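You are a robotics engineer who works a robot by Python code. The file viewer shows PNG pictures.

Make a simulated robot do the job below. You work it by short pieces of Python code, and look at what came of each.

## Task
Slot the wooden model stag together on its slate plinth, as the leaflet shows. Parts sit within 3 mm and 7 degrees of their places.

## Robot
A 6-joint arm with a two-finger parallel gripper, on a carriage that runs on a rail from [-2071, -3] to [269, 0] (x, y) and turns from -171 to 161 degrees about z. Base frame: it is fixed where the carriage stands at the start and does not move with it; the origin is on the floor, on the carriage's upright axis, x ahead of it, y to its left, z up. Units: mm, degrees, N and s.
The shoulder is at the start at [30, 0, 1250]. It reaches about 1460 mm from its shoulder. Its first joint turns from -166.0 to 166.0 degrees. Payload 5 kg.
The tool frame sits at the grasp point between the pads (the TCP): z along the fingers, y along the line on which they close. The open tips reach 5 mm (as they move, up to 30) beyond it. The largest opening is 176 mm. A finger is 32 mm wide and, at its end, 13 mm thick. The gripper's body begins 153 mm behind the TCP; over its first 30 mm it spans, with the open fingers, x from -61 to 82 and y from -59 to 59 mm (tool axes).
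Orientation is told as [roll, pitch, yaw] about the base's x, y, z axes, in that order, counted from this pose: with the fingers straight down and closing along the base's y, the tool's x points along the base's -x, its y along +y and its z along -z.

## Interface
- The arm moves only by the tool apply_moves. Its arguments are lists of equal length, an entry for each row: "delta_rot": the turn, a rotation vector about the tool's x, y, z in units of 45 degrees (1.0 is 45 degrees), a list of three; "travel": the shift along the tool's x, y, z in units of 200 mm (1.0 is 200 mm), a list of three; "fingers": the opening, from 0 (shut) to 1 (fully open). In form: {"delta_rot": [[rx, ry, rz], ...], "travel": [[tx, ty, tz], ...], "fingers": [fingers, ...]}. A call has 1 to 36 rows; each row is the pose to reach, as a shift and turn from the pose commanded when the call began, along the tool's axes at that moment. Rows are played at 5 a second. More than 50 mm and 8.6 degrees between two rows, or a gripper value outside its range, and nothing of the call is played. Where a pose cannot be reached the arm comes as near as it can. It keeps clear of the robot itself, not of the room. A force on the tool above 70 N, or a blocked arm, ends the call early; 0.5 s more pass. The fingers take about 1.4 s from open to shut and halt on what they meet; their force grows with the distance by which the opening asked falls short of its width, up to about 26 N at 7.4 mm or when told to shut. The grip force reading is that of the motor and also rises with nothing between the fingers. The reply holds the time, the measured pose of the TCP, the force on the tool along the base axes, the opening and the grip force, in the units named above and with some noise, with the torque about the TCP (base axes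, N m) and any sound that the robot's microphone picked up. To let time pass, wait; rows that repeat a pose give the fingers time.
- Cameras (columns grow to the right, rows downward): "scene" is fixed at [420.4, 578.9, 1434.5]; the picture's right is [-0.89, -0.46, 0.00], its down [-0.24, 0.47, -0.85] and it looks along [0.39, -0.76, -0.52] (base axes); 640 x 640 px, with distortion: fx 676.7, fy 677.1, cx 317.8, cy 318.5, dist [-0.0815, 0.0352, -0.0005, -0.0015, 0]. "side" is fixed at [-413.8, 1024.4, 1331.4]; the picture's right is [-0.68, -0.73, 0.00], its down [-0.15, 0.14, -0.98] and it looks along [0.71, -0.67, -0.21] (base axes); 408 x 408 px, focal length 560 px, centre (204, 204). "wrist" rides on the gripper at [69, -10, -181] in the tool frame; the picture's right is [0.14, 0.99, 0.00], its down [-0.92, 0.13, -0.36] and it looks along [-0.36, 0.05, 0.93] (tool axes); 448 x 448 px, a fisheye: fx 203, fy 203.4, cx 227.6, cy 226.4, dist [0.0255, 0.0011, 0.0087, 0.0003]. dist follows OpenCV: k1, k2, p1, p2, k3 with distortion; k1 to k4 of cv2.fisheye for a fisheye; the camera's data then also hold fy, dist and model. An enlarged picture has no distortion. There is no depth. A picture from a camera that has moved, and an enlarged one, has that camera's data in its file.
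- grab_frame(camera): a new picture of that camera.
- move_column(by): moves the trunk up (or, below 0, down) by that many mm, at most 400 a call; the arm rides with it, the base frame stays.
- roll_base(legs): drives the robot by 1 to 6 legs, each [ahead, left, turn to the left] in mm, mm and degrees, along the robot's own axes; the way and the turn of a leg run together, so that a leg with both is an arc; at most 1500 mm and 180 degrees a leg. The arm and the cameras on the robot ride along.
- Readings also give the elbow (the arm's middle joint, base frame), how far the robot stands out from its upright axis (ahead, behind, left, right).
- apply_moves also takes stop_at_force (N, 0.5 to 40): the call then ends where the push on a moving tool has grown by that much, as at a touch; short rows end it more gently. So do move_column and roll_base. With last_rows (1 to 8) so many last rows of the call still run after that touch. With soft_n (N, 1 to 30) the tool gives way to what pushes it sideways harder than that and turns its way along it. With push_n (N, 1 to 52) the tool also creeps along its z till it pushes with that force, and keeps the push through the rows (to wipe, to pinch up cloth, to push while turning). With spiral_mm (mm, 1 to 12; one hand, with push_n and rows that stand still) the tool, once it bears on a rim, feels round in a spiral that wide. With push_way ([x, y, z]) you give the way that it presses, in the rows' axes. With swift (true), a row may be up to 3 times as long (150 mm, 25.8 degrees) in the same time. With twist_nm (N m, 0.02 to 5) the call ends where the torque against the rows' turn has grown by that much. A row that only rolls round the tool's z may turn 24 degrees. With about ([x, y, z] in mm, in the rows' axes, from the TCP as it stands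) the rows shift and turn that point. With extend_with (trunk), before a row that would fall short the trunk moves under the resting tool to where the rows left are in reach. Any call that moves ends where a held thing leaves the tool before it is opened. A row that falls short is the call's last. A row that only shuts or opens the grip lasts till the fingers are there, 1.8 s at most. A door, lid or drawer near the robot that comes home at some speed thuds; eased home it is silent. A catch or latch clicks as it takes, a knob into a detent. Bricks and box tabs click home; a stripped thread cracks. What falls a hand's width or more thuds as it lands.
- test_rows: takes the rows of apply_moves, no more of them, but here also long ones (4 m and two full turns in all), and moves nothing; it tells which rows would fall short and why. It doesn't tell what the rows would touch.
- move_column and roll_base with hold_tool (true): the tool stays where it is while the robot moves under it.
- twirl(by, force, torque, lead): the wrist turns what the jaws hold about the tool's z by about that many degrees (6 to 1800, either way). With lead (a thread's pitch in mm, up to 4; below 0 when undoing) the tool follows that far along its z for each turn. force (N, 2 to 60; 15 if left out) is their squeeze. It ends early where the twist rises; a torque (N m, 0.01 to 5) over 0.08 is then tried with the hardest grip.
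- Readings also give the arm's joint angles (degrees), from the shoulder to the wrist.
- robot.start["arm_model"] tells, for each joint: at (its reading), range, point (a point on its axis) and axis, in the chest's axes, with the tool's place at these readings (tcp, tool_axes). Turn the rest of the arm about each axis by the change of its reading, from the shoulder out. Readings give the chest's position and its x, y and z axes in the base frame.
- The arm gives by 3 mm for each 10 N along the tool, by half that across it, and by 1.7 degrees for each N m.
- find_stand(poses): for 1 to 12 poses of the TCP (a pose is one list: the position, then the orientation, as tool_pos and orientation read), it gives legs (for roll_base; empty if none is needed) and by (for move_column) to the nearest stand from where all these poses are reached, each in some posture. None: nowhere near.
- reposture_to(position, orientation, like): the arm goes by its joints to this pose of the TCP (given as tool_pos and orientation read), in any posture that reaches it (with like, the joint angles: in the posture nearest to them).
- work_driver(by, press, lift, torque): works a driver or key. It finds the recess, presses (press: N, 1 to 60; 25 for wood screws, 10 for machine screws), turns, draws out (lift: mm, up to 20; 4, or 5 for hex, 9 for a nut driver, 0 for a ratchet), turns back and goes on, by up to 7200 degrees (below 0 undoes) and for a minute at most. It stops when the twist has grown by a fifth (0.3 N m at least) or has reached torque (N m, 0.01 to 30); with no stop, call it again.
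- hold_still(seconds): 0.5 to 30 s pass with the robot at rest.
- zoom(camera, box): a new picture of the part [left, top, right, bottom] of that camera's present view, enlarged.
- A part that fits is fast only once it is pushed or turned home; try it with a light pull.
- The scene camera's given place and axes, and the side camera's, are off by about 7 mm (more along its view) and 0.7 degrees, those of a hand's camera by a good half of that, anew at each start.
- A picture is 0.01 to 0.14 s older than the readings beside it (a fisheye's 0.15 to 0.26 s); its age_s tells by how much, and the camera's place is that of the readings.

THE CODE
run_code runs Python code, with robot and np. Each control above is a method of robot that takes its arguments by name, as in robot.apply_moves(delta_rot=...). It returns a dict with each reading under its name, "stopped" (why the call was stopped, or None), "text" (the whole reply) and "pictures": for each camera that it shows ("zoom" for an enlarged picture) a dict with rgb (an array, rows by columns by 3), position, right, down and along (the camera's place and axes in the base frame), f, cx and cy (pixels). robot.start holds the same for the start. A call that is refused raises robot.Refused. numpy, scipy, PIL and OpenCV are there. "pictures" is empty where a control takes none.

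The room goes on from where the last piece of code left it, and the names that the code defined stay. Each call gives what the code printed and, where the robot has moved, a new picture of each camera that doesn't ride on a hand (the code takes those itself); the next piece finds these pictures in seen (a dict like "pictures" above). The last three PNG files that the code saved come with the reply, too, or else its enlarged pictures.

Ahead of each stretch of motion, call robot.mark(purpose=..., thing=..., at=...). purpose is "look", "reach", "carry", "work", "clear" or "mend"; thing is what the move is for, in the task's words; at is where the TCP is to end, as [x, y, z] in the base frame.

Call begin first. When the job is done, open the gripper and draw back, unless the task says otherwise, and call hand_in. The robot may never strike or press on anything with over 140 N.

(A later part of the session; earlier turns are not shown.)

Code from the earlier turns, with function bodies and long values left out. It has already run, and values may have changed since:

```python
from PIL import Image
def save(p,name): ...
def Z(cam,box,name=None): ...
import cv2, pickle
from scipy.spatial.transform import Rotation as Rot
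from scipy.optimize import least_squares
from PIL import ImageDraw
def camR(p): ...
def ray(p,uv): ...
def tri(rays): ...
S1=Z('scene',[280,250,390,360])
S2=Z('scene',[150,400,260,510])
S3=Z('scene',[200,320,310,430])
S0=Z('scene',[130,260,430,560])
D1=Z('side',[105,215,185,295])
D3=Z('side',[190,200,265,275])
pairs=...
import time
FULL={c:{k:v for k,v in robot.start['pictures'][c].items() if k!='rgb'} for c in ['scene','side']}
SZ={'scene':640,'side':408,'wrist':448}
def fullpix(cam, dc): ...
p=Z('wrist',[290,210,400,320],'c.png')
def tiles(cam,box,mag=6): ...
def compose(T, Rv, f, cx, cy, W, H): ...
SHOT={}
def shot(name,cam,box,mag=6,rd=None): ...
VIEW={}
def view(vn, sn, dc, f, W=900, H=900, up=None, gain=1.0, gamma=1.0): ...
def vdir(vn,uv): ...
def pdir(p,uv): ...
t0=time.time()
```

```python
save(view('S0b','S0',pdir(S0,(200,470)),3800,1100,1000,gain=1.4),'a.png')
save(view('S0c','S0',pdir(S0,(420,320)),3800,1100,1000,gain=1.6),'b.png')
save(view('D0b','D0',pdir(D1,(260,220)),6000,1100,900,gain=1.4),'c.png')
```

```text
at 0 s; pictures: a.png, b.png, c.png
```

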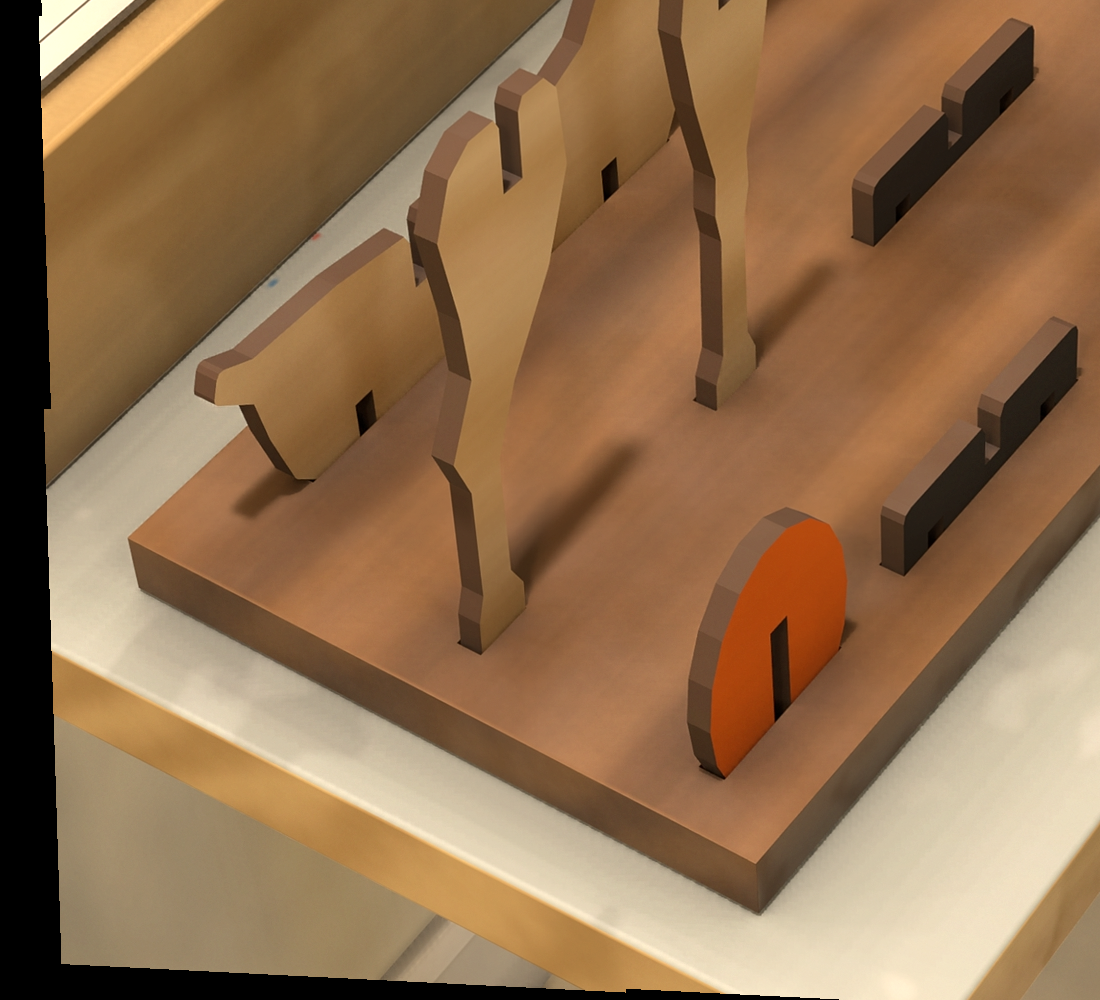

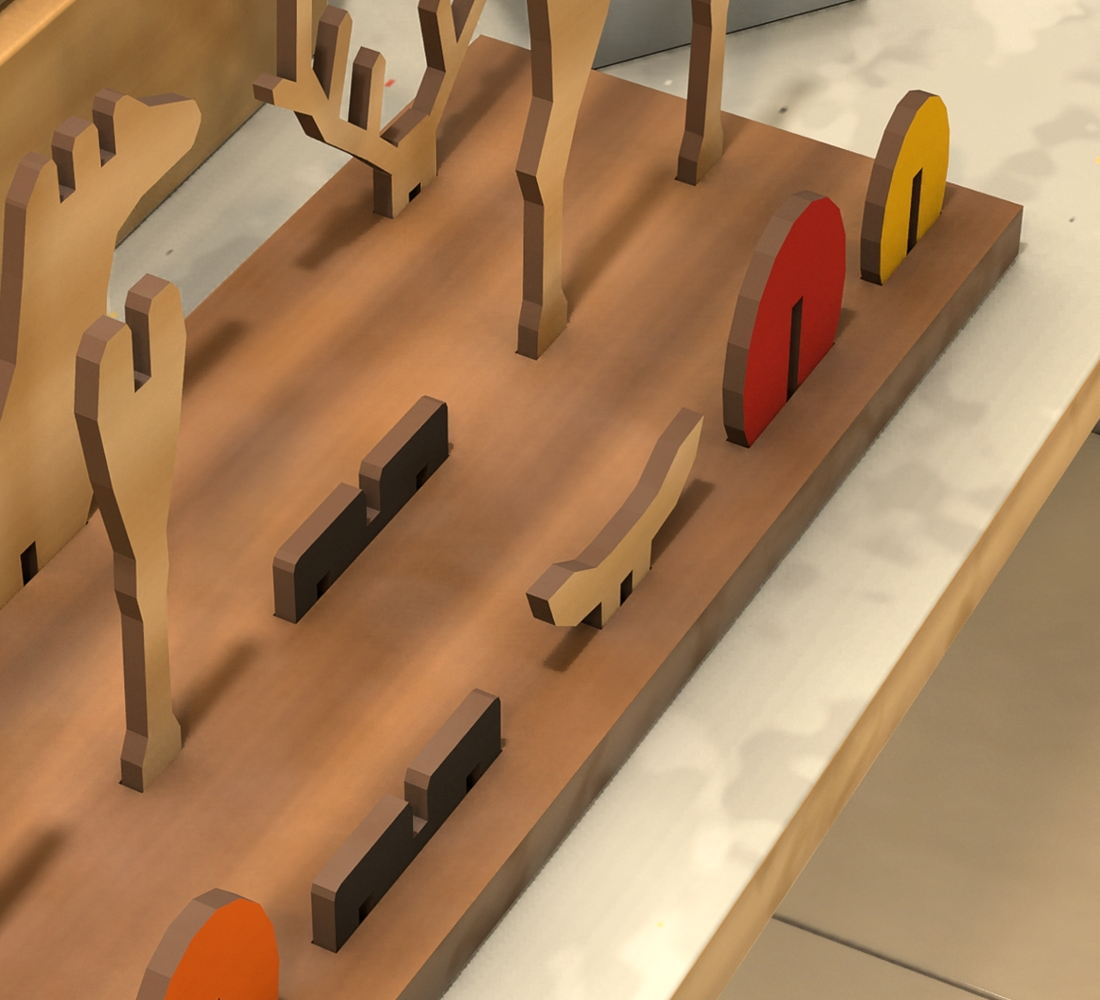

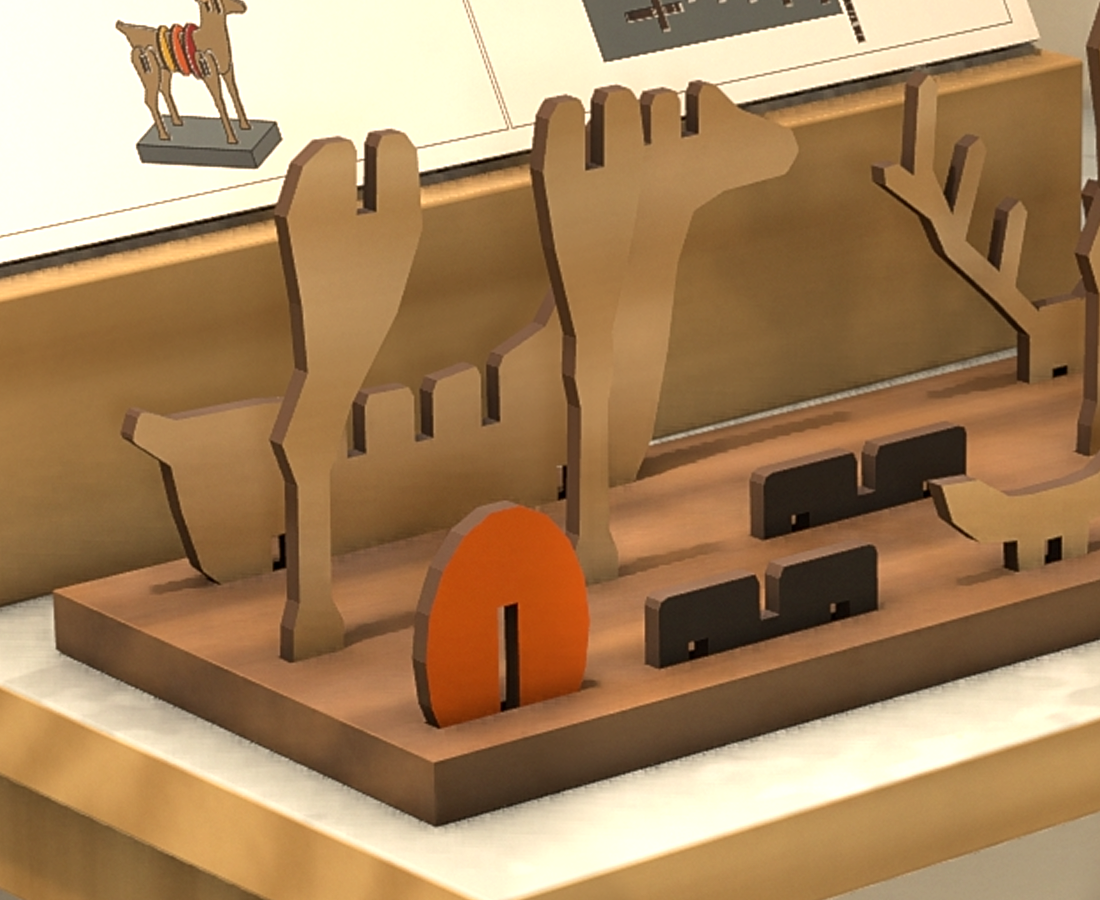

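```python
OBS={}
def obs(vn,**k):
    for n,uv in k.items(): OBS[(VIEW[vn]['sn'],n)]=vdir(vn,uv)
obs('S0a',plFL=(192,233),plFR=(492,166),plNR=(814,472),plNRb=(808,551),h1=(325.5,274),h2=(478,239.5),rkFL=(355,597),rkFR=(994,798),l4foot=(608,773),l4slotR=(658,331),l3slotR=(494,474),ySlotR=(876,752),antFoot=(249,813),antSlotR=(283,770),sp1=(247,654),sp2=(711,685),sp3=(576,652),sp4=(925,375),sp5=(925,452),sp6=(848,420),ybaseL=(829,892))
obs('D0a',plFL=(405,327),plFR=(681,318),plNR=(793,463),plNRb=(791,538),h2=(632.5,347),h4=(695.5,433.5),rkFL=(386,495),rkFR=(795,615),rkFRb=(794,668),l4slotR=(542,194),l3slotR=(356,231),ySlotR=(677,539),rSlotR=(494,572),antFoot=(217,569),antSlotR=(254,550),l3foot=(278,641),ybaseL=(623,638),rbaseL=(422,696),earFoot=(207,757),earSlotR=(251,720))
obs('W0a',plNR=(379,337),plNRb=(363,298),plNL=(519,419),plFR=(75,595),h4=(350.5,414),h3=(423,452.5),h2=(173,563.5),rkFR=(659,145),rkFRb=(645,122),rkFL=(545,442),sp1=(543,450),sp2=(513,285),sp3=(501,346),sp4=(114,321),sp5=(214,287),sp6=(193,334),l4foot=(673,300),l3foot=(846,297),ySlotR=(734,222),rSlotR=(890,230),l4slotR=(761,494),l3slotR=(906,488))
obs('S0b',rkNL=(128,539),rkNLb=(139,588),rkNR=(756,864),rkNRb=(760,913),l1foot=(482,655),l2foot=(716,410),l1slotR=(522,177),oSlotR=(787,615),obaseL=(724,779),b1footL=(873,246),b2footL=(904,576),bodySlot1R=(372,390))
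obs('D0b',rkNL=(54,591),rkNLb=(56,649),rkNR=(436,762),rkNRb=(437,826),l1foot=(294,662),l1slotR=(376,211),l2slotR=(605,165),oSlotR=(518,603),obaseL=(440,728),b1footL=(765,540),b2footL=(660,669),bodySlot1R=(285,533),headSlot2R=(699,133))
obs('S0c',l2slotR=(151,377),headSlot2R=(116,153),l3foot=(537,360),rSlotR=(803,296),rbaseL=(748,447),earFoot=(601,629),earSlotR=(633,569),rkFRb=(1019,254))
LEVEL={'rack':['rkFL','rkFR','rkNL','rkNR','l1foot','l2foot','l3foot','l4foot','antFoot','ybaseL','rbaseL','obaseL','earFoot','b1footL','b2footL'],
'plinth':['plFL','plFR','plNR','plNL','h1','h2','h3','h4'],'table':['rkFRb','rkNLb','rkNRb','plNRb']+['sp%d'%i for i in range(1,30)]}
RIGHT=[('rkFL','rkFR','rkNR'),('rkFR','rkNR','rkNL'),('rkNR','rkNL','rkFL'),('plFL','plFR','plNR'),('plFR','plNR','plNL'),('plNR','plNL','plFL')]
CAL={c:np.zeros(6) for c in SZ};JIT={};PT={};ZL={'rack':810.,'plinth':828.,'table':800.}
def campose(sn,cal=None,jit=None):
    s=SHOT[sn];c=(cal or CAL)[s['cam']].copy();j=(JIT if jit is None else jit).get(sn)
    if j is not None: c=c+j
    return s['pos']+s['R']@c[:3],s['R']@Rot.from_rotvec(np.radians(c[3:])).as_matrix()
def wray(sn,d):
    o,R=campose(sn);return o,R@d
def onz(r,z): return r[0]+r[1]*(z-r[0][2])/r[1][2]
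SIG={'scene':1.5/4000,'side':1.5/6000,'wrist':1.3/1700}
EXTRA=[]
def BA(verbose=True,jt=0.5,jr=0.08):
    lev={n:k for k,v in LEVEL.items() for n in v}
    names=sorted({n for s,n in OBS});names=[n for n in names if n in lev or sum(1 for s,m in OBS if m==n)>1]
    ob=[(s,n,d) for (s,n),d in OBS.items() if n in names]
    for n in names:
        if n not in PT:
            rs=[wray(s,d) for s,m,d in ob if m==n];PT[n]=onz(rs[0],ZL[lev[n]]) if n in lev else tri(rs)[0]
    sns=sorted({s for s,n,d in ob});ws=[s for s in sns if SHOT[s]['cam']=='wrist'];cs=list(SZ);ls=list(ZL)
    x0=np.concatenate([CAL[c] for c in cs]+[JIT.get(s,np.zeros(6)) for s in ws]+[[ZL[l] for l in ls]]+[PT[n] for n in names])
    ni={n:i for i,n in enumerate(names)};oi=np.array([ni[n] for s,n,d in ob]);si=np.array([sns.index(s) for s,n,d in ob]);Dm=np.array([d for s,n,d in ob])
    e1=np.cross([0,1,0],Dm);e1/=np.linalg.norm(e1,axis=1)[:,None];e2=np.cross(Dm,e1);sg=np.array([SIG[SHOT[s]['cam']] for s,n,d in ob])
    def unp(x):
        cal={c:x[6*i:6*i+6] for i,c in enumerate(cs)};k=18;jit={s:x[k+6*i:k+6*i+6] for i,s in enumerate(ws)};k+=6*len(ws)
        zl=dict(zip(ls,x[k:k+len(ls)]));k+=len(ls);return cal,jit,zl,x[k:].reshape(-1,3)
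    def res(x):
        cal,jit,zl,P=unp(x);cp=[campose(s,cal,jit) for s in sns];O=np.array([c[0] for c in cp])[si];R=np.array([c[1] for c in cp])[si]
        v=np.einsum('nji,nj->ni',R,P[oi]-O);v/=np.linalg.norm(v,axis=1)[:,None]
        r=[np.c_[(v*e1).sum(1)/sg,(v*e2).sum(1)/sg].ravel()]
        for c in cs: r.append(cal[c]/(np.array([3,3,4,.35,.35,.35]) if c=='wrist' else np.array([6,6,10,.65,.65,.65])))
        for s in ws: r.append(jit[s]/np.array([jt]*3+[jr]*3))
        r.append([(P[ni[n],2]-zl[lev[n]])/(0.15 if lev[n]=='plinth' else 0.3) for n in names if n in lev])
        for a,b,c in RIGHT:
            u=P[ni[a]]-P[ni[b]];w=P[ni[c]]-P[ni[b]];r.append([u@w/np.linalg.norm(u)/np.linalg.norm(w)/0.001])
        for f in EXTRA: r.append(np.atleast_1d(f(cal,jit,zl,lambda n:P[ni[n]])))
        return np.concatenate(r)
    sol=least_squares(res,x0,loss='soft_l1',f_scale=2.0,x_scale='jac')
    cal,jit,zl,P=unp(sol.x);CAL.update(cal);JIT.update(jit);ZL.update(zl)
    for n in names: PT[n]=P[ni[n]]
    C=np.linalg.inv(sol.jac.T@sol.jac);sd=unp(np.sqrt(np.diag(C)))
    r=sol.fun[:2*len(ob)].reshape(-1,2)
    print('rms',np.sqrt((r**2).mean()),'ZL',{k:round(v,1) for k,v in ZL.items()})
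    for c in cs: print(c,CAL[c],'+-',sd[0][c])
    for (s,n,d),e in zip(ob,r):
        if np.abs(e).max()>2.2: print('  big',s,n,e)
    if verbose:
        for s in ws: print(s,JIT[s])
        for n in names: print(n,PT[n],sd[3][ni[n]])
BA()
```

```text
rms 0.41687671669005016 ZL {'rack': np.float64(818.5), 'plinth': np.float64(826.7), 'table': np.float64(801.5)}
scene [-1.33  2.08 -8.11 -0.65 -0.95 -0.6 ] +- [3.63 3.61 5.73 0.09 0.19 0.15]
side [-0.64  1.43  9.76  0.37  0.03  0.08] +- [4.7  3.68 8.86 0.07 0.19 0.09]
wrist [-0.46 -0.34 -1.39  0.3  -0.03  0.14] +- [2.97 2.81 3.41 0.19 0.22 0.2 ]
  big D0 bodySlot1R [ 2.57 -0.6 ]
W0 [-0.01 -0.01 -0.02  0.01 -0.    0.01]
antFoot [ 850.19 -150.83  818.52] [4.65 4.12 4.1 ]
antSlotR [ 849.4  -165.43  821.79] [4.69 4.17 4.16]
b1footL [788.17   5.71 818.49] [4.27 4.19 4.09]
b2footL [724.6   95.28 818.48] [3.98 4.25 4.09]
bodySlot1R [856.17 117.1  828.42] [4.59 4.61 4.14]
earFoot [721.85 -27.37 818.53] [4.01 4.   4.09]
earSlotR [721.45 -43.39 825.6 ] [4.03 4.02 4.09]
h1 [ 952.68 -372.94  826.7 ] [5.39 4.38 4.11]
h2 [ 924.54 -410.88  826.72] [5.31 4.26 4.11]
h3 [ 863.3  -306.58  826.7 ] [4.96 4.09 4.11]
h4 [ 835.15 -344.92  826.69] [4.76 3.99 4.11]
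headSlot2R [852.8  -26.26 916.09] [4.52 4.31 3.85]
l1foot [791.23 163.44 818.54] [4.26 4.56 4.09]
l1slotR [791.19 132.67 934.08] [4.19 4.5  3.78]
l2foot [789.54  72.79 818.5 ] [4.25 4.33 4.09]
l2slotR [785.59  62.02 934.83] [4.17 4.33 3.78]
l3foot [ 785.35 -114.    818.46] [4.34 4.04 4.1 ]
l3slotR [ 784.36 -144.15  934.39] [4.2  3.95 3.74]
l4foot [ 783.39 -204.98  818.55] [4.39 3.93 4.09]
l4slotR [ 779.23 -215.12  934.94] [4.21 3.83 3.72]
oSlotR [726.13 139.61 845.99] [3.98 4.39 4.02]
obaseL [726.31 165.33 818.51] [3.98 4.44 4.09]
plFL [ 997.25 -375.62  826.7 ] [5.62 4.4  4.12]
plFR [ 940.94 -452.09  826.71] [5.47 4.35 4.12]
plNL [ 846.31 -264.57  826.67] [4.7  3.98 4.11]
plNR [ 790.06 -341.    826.7 ] [4.54 3.89 4.1 ]
plNRb [ 790.91 -341.55  801.73] [4.57 3.91 4.16]
rSlotR [ 719.62 -135.47  848.56] [4.05 3.87 3.98]
rbaseL [ 720.34 -107.43  818.43] [4.05 3.9  4.09]
rkFL [ 872.24 -243.02  818.62] [4.8  4.04 4.1 ]
rkFR [ 698.58 -239.17  818.46] [4.05 3.75 4.07]
rkFRb [ 698.54 -239.38  801.86] [4.07 3.73 4.14]
rkNL [881.78 177.06 818.51] [4.67 4.77 4.1 ]
rkNLb [882.29 176.78 801.58] [4.71 4.77 4.17]
rkNR [707.93 180.96 818.42] [3.94 4.45 4.08]
rkNRb [708.04 180.64 801.46] [3.94 4.44 4.16]
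sp1 [ 896.78 -230.72  801.41] [4.98 4.18 4.18]
sp2 [ 787.49 -273.97  801.36] [4.49 3.9  4.17]
sp3 [ 823.86 -270.83  801.47] [4.65 3.99 4.17]
sp4 [ 799.22 -442.37  801.47] [4.75 4.01 4.17]
sp5 [ 783.22 -404.21  801.35] [4.62 3.93 4.17]
sp6 [ 808.58 -409.83  801.38] [4.75 4.   4.17]
ySlotR [ 717.85 -209.17  843.7 ] [4.08 3.77 3.98]
ybaseL [ 718.41 -187.07  818.46] [4.11 3.84 4.09]
at 0 s; pictures: none, as the robot has not moved
```

```python
def rackframe():
    global RO,RU,RN
    RU=(PT['rkFR']-PT['rkNR']+PT['rkFL']-PT['rkNL']);RU[2]=0;RU/=np.linalg.norm(RU);RN=np.cross([0,0,1.],RU);RO=PT['rkNR'].copy();RO[2]=ZL['rack']
def rk(p): d=np.array(p)-RO;return np.array([d@RU,d@RN,d[2]])
def unrk(u,n,z): return RO+u*RU+n*RN+np.array([0,0,z])
rackframe();print(RU,RN)
for n in PT:
    if n[:2] not in('sp','pl') and n[0]!='h': print(n,rk(PT[n]))
def ortho(sn,O,ex,ey,xr,yr,s=6,gain=1.5,grid=10,gamma=1.0,lines=True):
    # plane picture: x to the right along ex, y upward along ey
    o,R=campose(sn);W=int((xr[1]-xr[0])*s);H=int((yr[1]-yr[0])*s);ex=np.array(ex,float);ey=np.array(ey,float)
    M=R.T@np.c_[ex/s,-ey/s,O+xr[0]*ex+yr[1]*ey-o]
    im=compose(SHOT[sn]['T'],M,1,0,0,W,H);im=(np.clip(im/255.*gain,0,1)**gamma*255).astype(np.uint8)
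    if not grid: return im
    I=Image.fromarray(im);d=ImageDraw.Draw(I,'RGBA')
    for x in np.arange(np.ceil(xr[0]/grid)*grid,xr[1],grid):
        u=(x-xr[0])*s;d.line([u,0,u,H if lines else 8],fill=(0,255,255,70));d.text((u+2,2),'%g'%x,fill=(0,0,255,255))
    for y in np.arange(np.ceil(yr[0]/grid)*grid,yr[1],grid):
        v=(yr[1]-y)*s;d.line([0,v,W if lines else 8,v],fill=(0,255,255,70));d.text((2,v-11),'%g'%y,fill=(0,0,255,255))
    return np.array(I)
def sv(im,n): Image.fromarray(im).save(n)
EZ=np.array([0,0,1.])
n1,n2,n3=[np.mean([rk(PT[k])[1] for k in ks]) for ks in (['obaseL','rbaseL','ybaseL','earFoot','b2footL'],['l1foot','l2foot','l3foot','l4foot','b1footL'],['antFoot','headSlot2R'])]
print(n1,n2,n3)
sv(np.vstack([ortho('D0',unrk(0,n2,0),RU,EZ,(0,140),(-10,145),7)]),'a.png')
sv(np.vstack([ortho('D0',unrk(0,n2,0),RU,EZ,(280,420),(-10,145),7)]),'b.png')
sv(np.vstack([ortho('S0',unrk(0,n2,0),RU,EZ,(280,420),(-10,145),7)]),'c.png')
```

```text
[-0.02 -1.    0.  ] [ 1.   -0.02  0.  ]
antFoot [328.51 149.69   0.02]
antSlotR [343.13 149.22   3.29]
b1footL [173.4   84.16  -0.01]
b2footL [85.29 18.59 -0.02]
bodySlot1R [ 60.51 149.64   9.93]
earFoot [207.96  18.6    0.03]
earSlotR [223.99  18.56   7.11]
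l1foot [15.65 83.68  0.04]
l1slotR [ 46.41  84.33 115.58]
l2foot [106.3   84.03   0.  ]
l2slotR [117.16  80.32 116.33]
l3foot [293.15  84.03  -0.03]
l3slotR [323.31  83.72 115.89]
l4foot [384.15  84.11   0.05]
l4slotR [394.38  80.19 116.44]
oSlotR [40.93 19.12 27.49]
obaseL [15.22 18.73  0.01]
rSlotR [316.09  18.8   30.06]
rbaseL [288.04  18.89  -0.07]
rkFL [420.18 173.8    0.12]
rkFR [420.23   0.09  -0.04]
rkFRb [420.44   0.06 -16.63]
rkNL [ -0.01 173.89   0.01]
rkNLb [  0.26 174.41 -16.92]
rkNR [ 0.    0.   -0.07]
rkNRb [  0.31   0.12 -17.03]
ySlotR [389.8   18.68  25.2 ]
ybaseL [367.7   18.75  -0.04]
18.711246389266215 84.00000388996116 149.5896746368199
at 0 s; pictures: a.png, b.png, c.png
```

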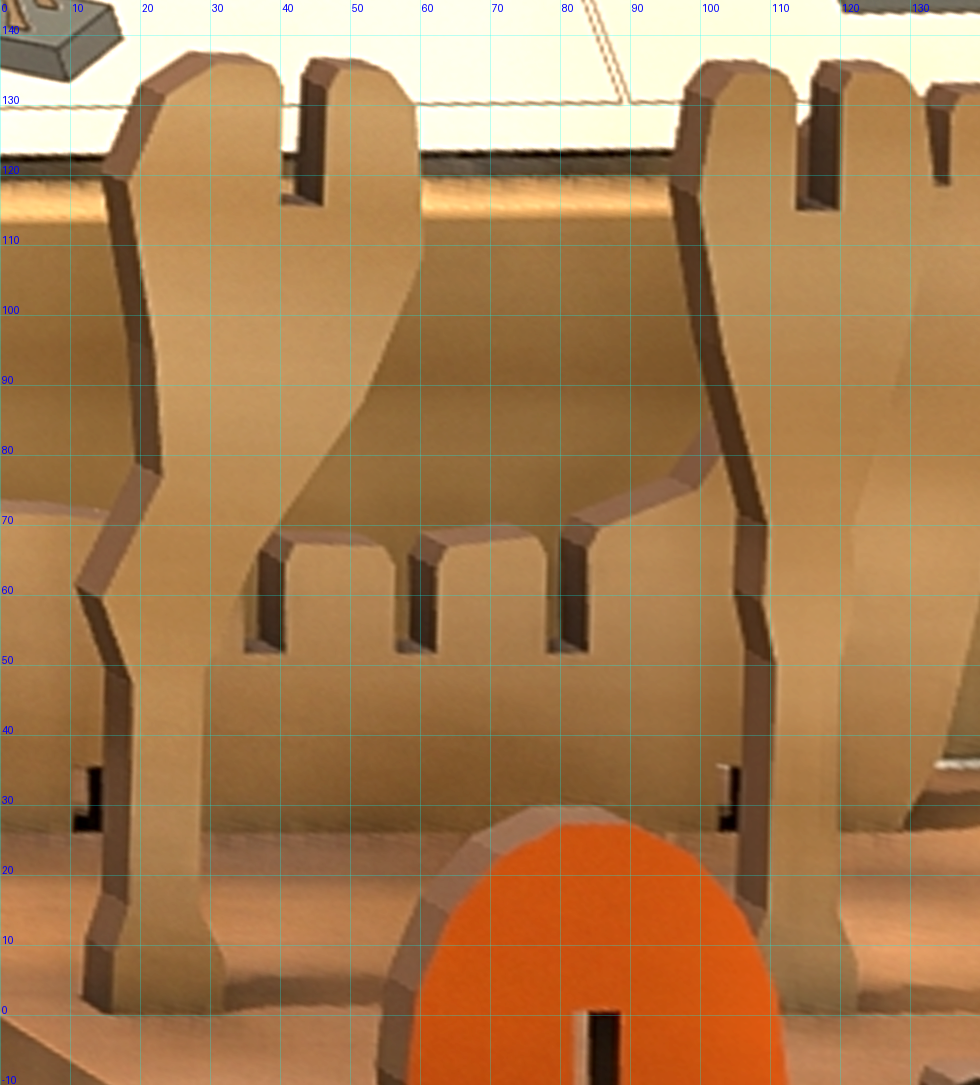

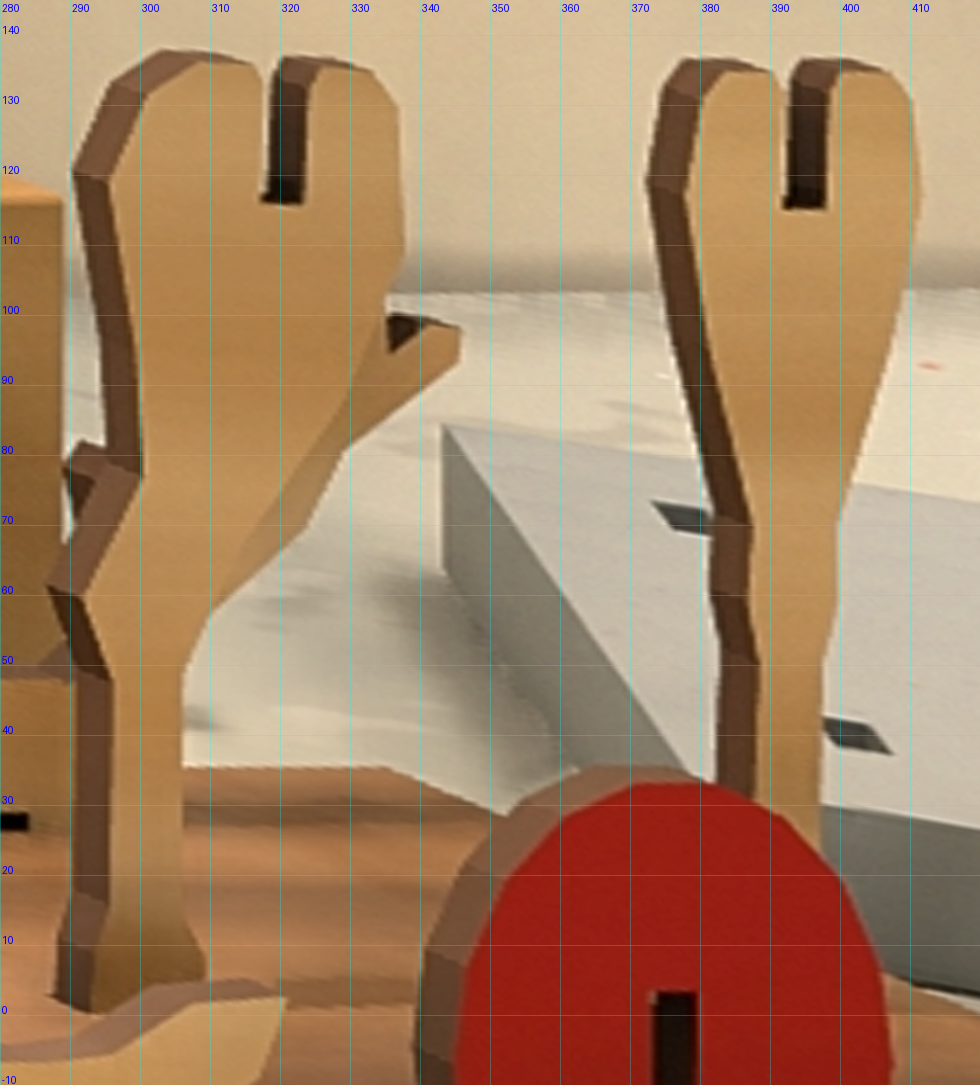

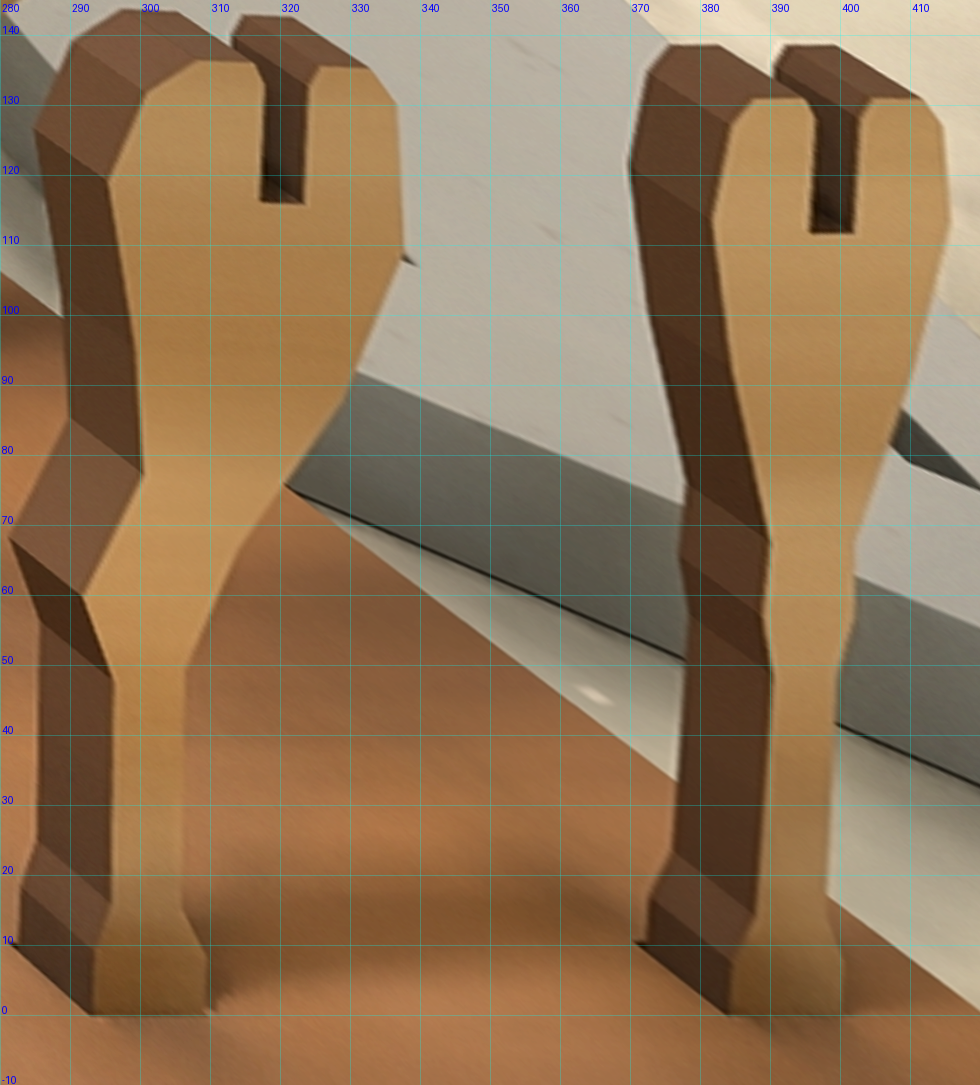

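```python
sv(ortho('D0',unrk(0,n3,0),RU,EZ,(0,260),(-10,125),6),'a.png')
sv(ortho('S0',unrk(0,n3,0),RU,EZ,(140,420),(-10,125),6),'b.png')
sv(np.vstack([ortho('S0',unrk(0,n1,0),RU,EZ,(0,210),(-5,75),7,gamma=0.7),ortho('S0',unrk(0,n1,0),RU,EZ,(210,420),(-5,75),7,gamma=0.7)]),'c.png')
```

```text
at 0 s; pictures: a.png, b.png, c.png
```

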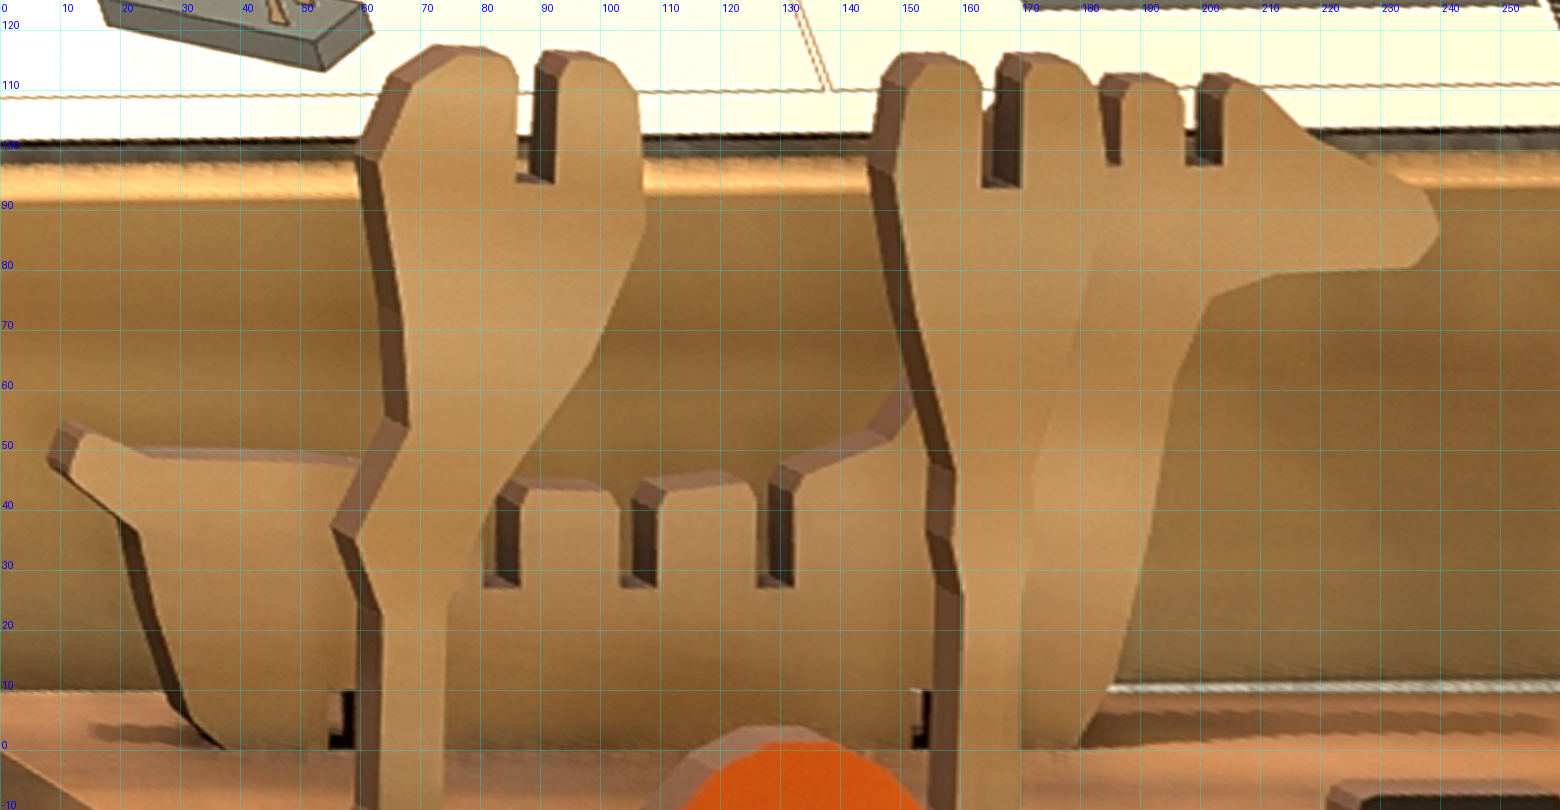

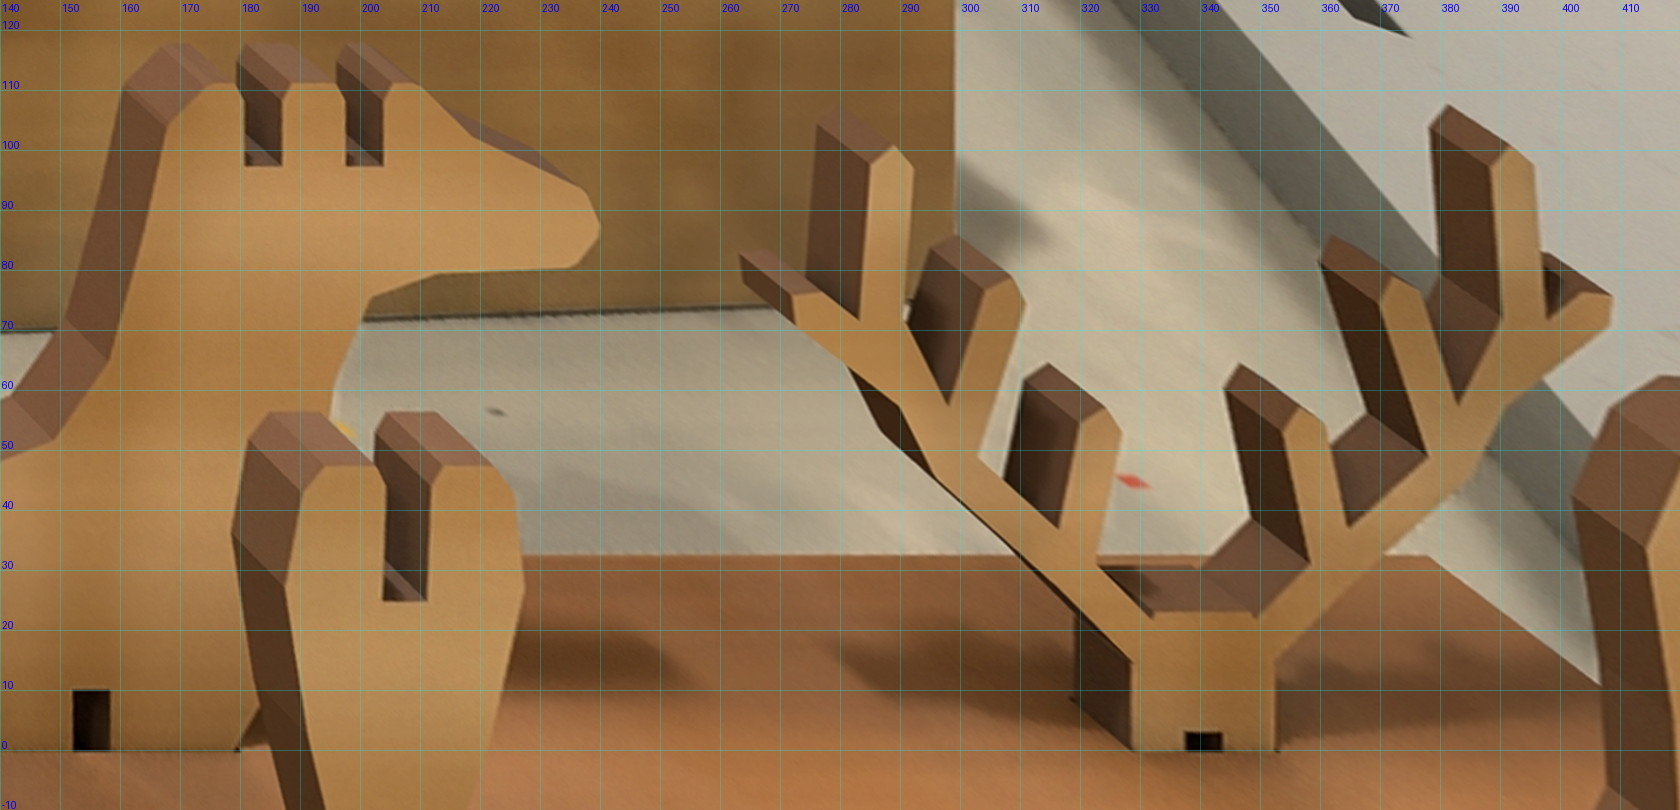

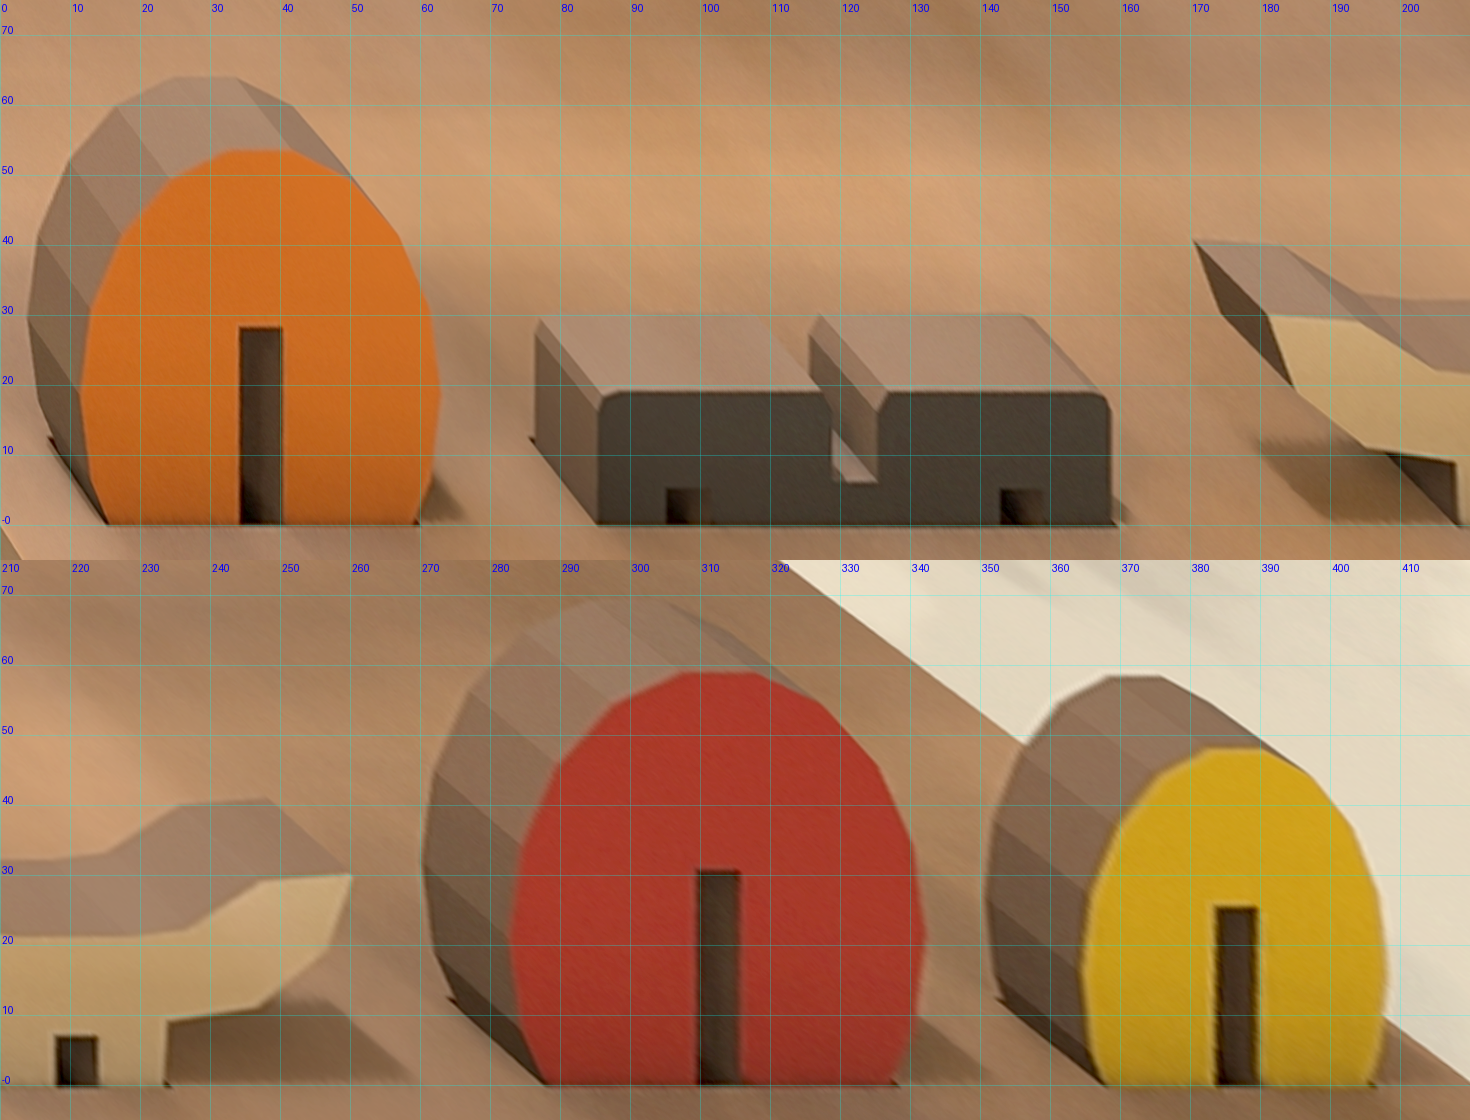

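```python
def plframe():
    global PO,PU,PN
    PU=PT['plFL']+PT['plFR']-PT['plNL']-PT['plNR']+PT['h1']+PT['h2']-PT['h3']-PT['h4'];PU[2]=0;PU/=np.linalg.norm(PU);PN=np.cross(EZ,PU);PO=np.mean([PT['h%d'%i] for i in (1,2,3,4)],0);PO[2]=ZL['plinth']
def pl(p): d=np.array(p)-PO;return np.array([d@PU,d@PN,d[2]])
def unpl(u,n,z): return PO+u*PU+n*PN+z*EZ
plframe();print(PO,np.degrees(np.arctan2(PU[1],PU[0])))
for n in LEVEL['plinth']: print(n,pl(PT[n]))
sv(np.vstack([ortho(s,PO,PU,PN,(-100,100),(-52,52),6) for s in ('S0','W0')]),'a.png')
LZ=Z('scene',[0,110,320,430]);LD=Z('side',[60,125,205,245])
cs=[]
for a,b in [((385,12),(316,78)),((559,347),(399,301)),((197,640),(98,364))]:
    x,e=tri([wray('S0',pdir(LZ,a)),wray('D0',pdir(LD,b))]);print(x,e);cs.append(x)
lx=cs[1]-cs[2];W=np.linalg.norm(lx);lx/=W;ly=cs[0]-cs[1];ly-=lx*(ly@lx);H=np.linalg.norm(ly);ly/=H;print(W,H)
sv(ortho('L0',cs[2],lx,ly,(0,W),(0,H),4,gain=1.2,grid=0),'b.png')
sv(ortho('L0',cs[2],lx,ly,(W*0.12,W*0.92),(0,H*0.42),6,gain=1.3,grid=0),'c.png')
```

```text
[ 893.92 -358.83  826.7 ] -36.41010441554743
plFL [93.13 47.82 -0.  ]
plFR [ 93.2  -47.15   0.01]
plNR [-94.17 -47.3    0.  ]
plNL [-94.26  47.6   -0.03]
h1 [55.67 23.52  0.  ]
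h2 [ 55.54 -23.71   0.02]
h3 [-55.65  23.88   0.  ]
h4 [-55.55 -23.69  -0.01]
[1084.96 -235.71 1151.58] [0.6026457635968452, 0.6026457635971901]
[ 933.55 -232.71  895.51] [0.0985651127750511, 0.09856511277509832]
[937.44 182.38 896.61] [0.7215059637777822, 0.7215059637778733]
415.1067107151781 297.49162832593845
at 0 s; pictures: a.png, b.png, c.png
```

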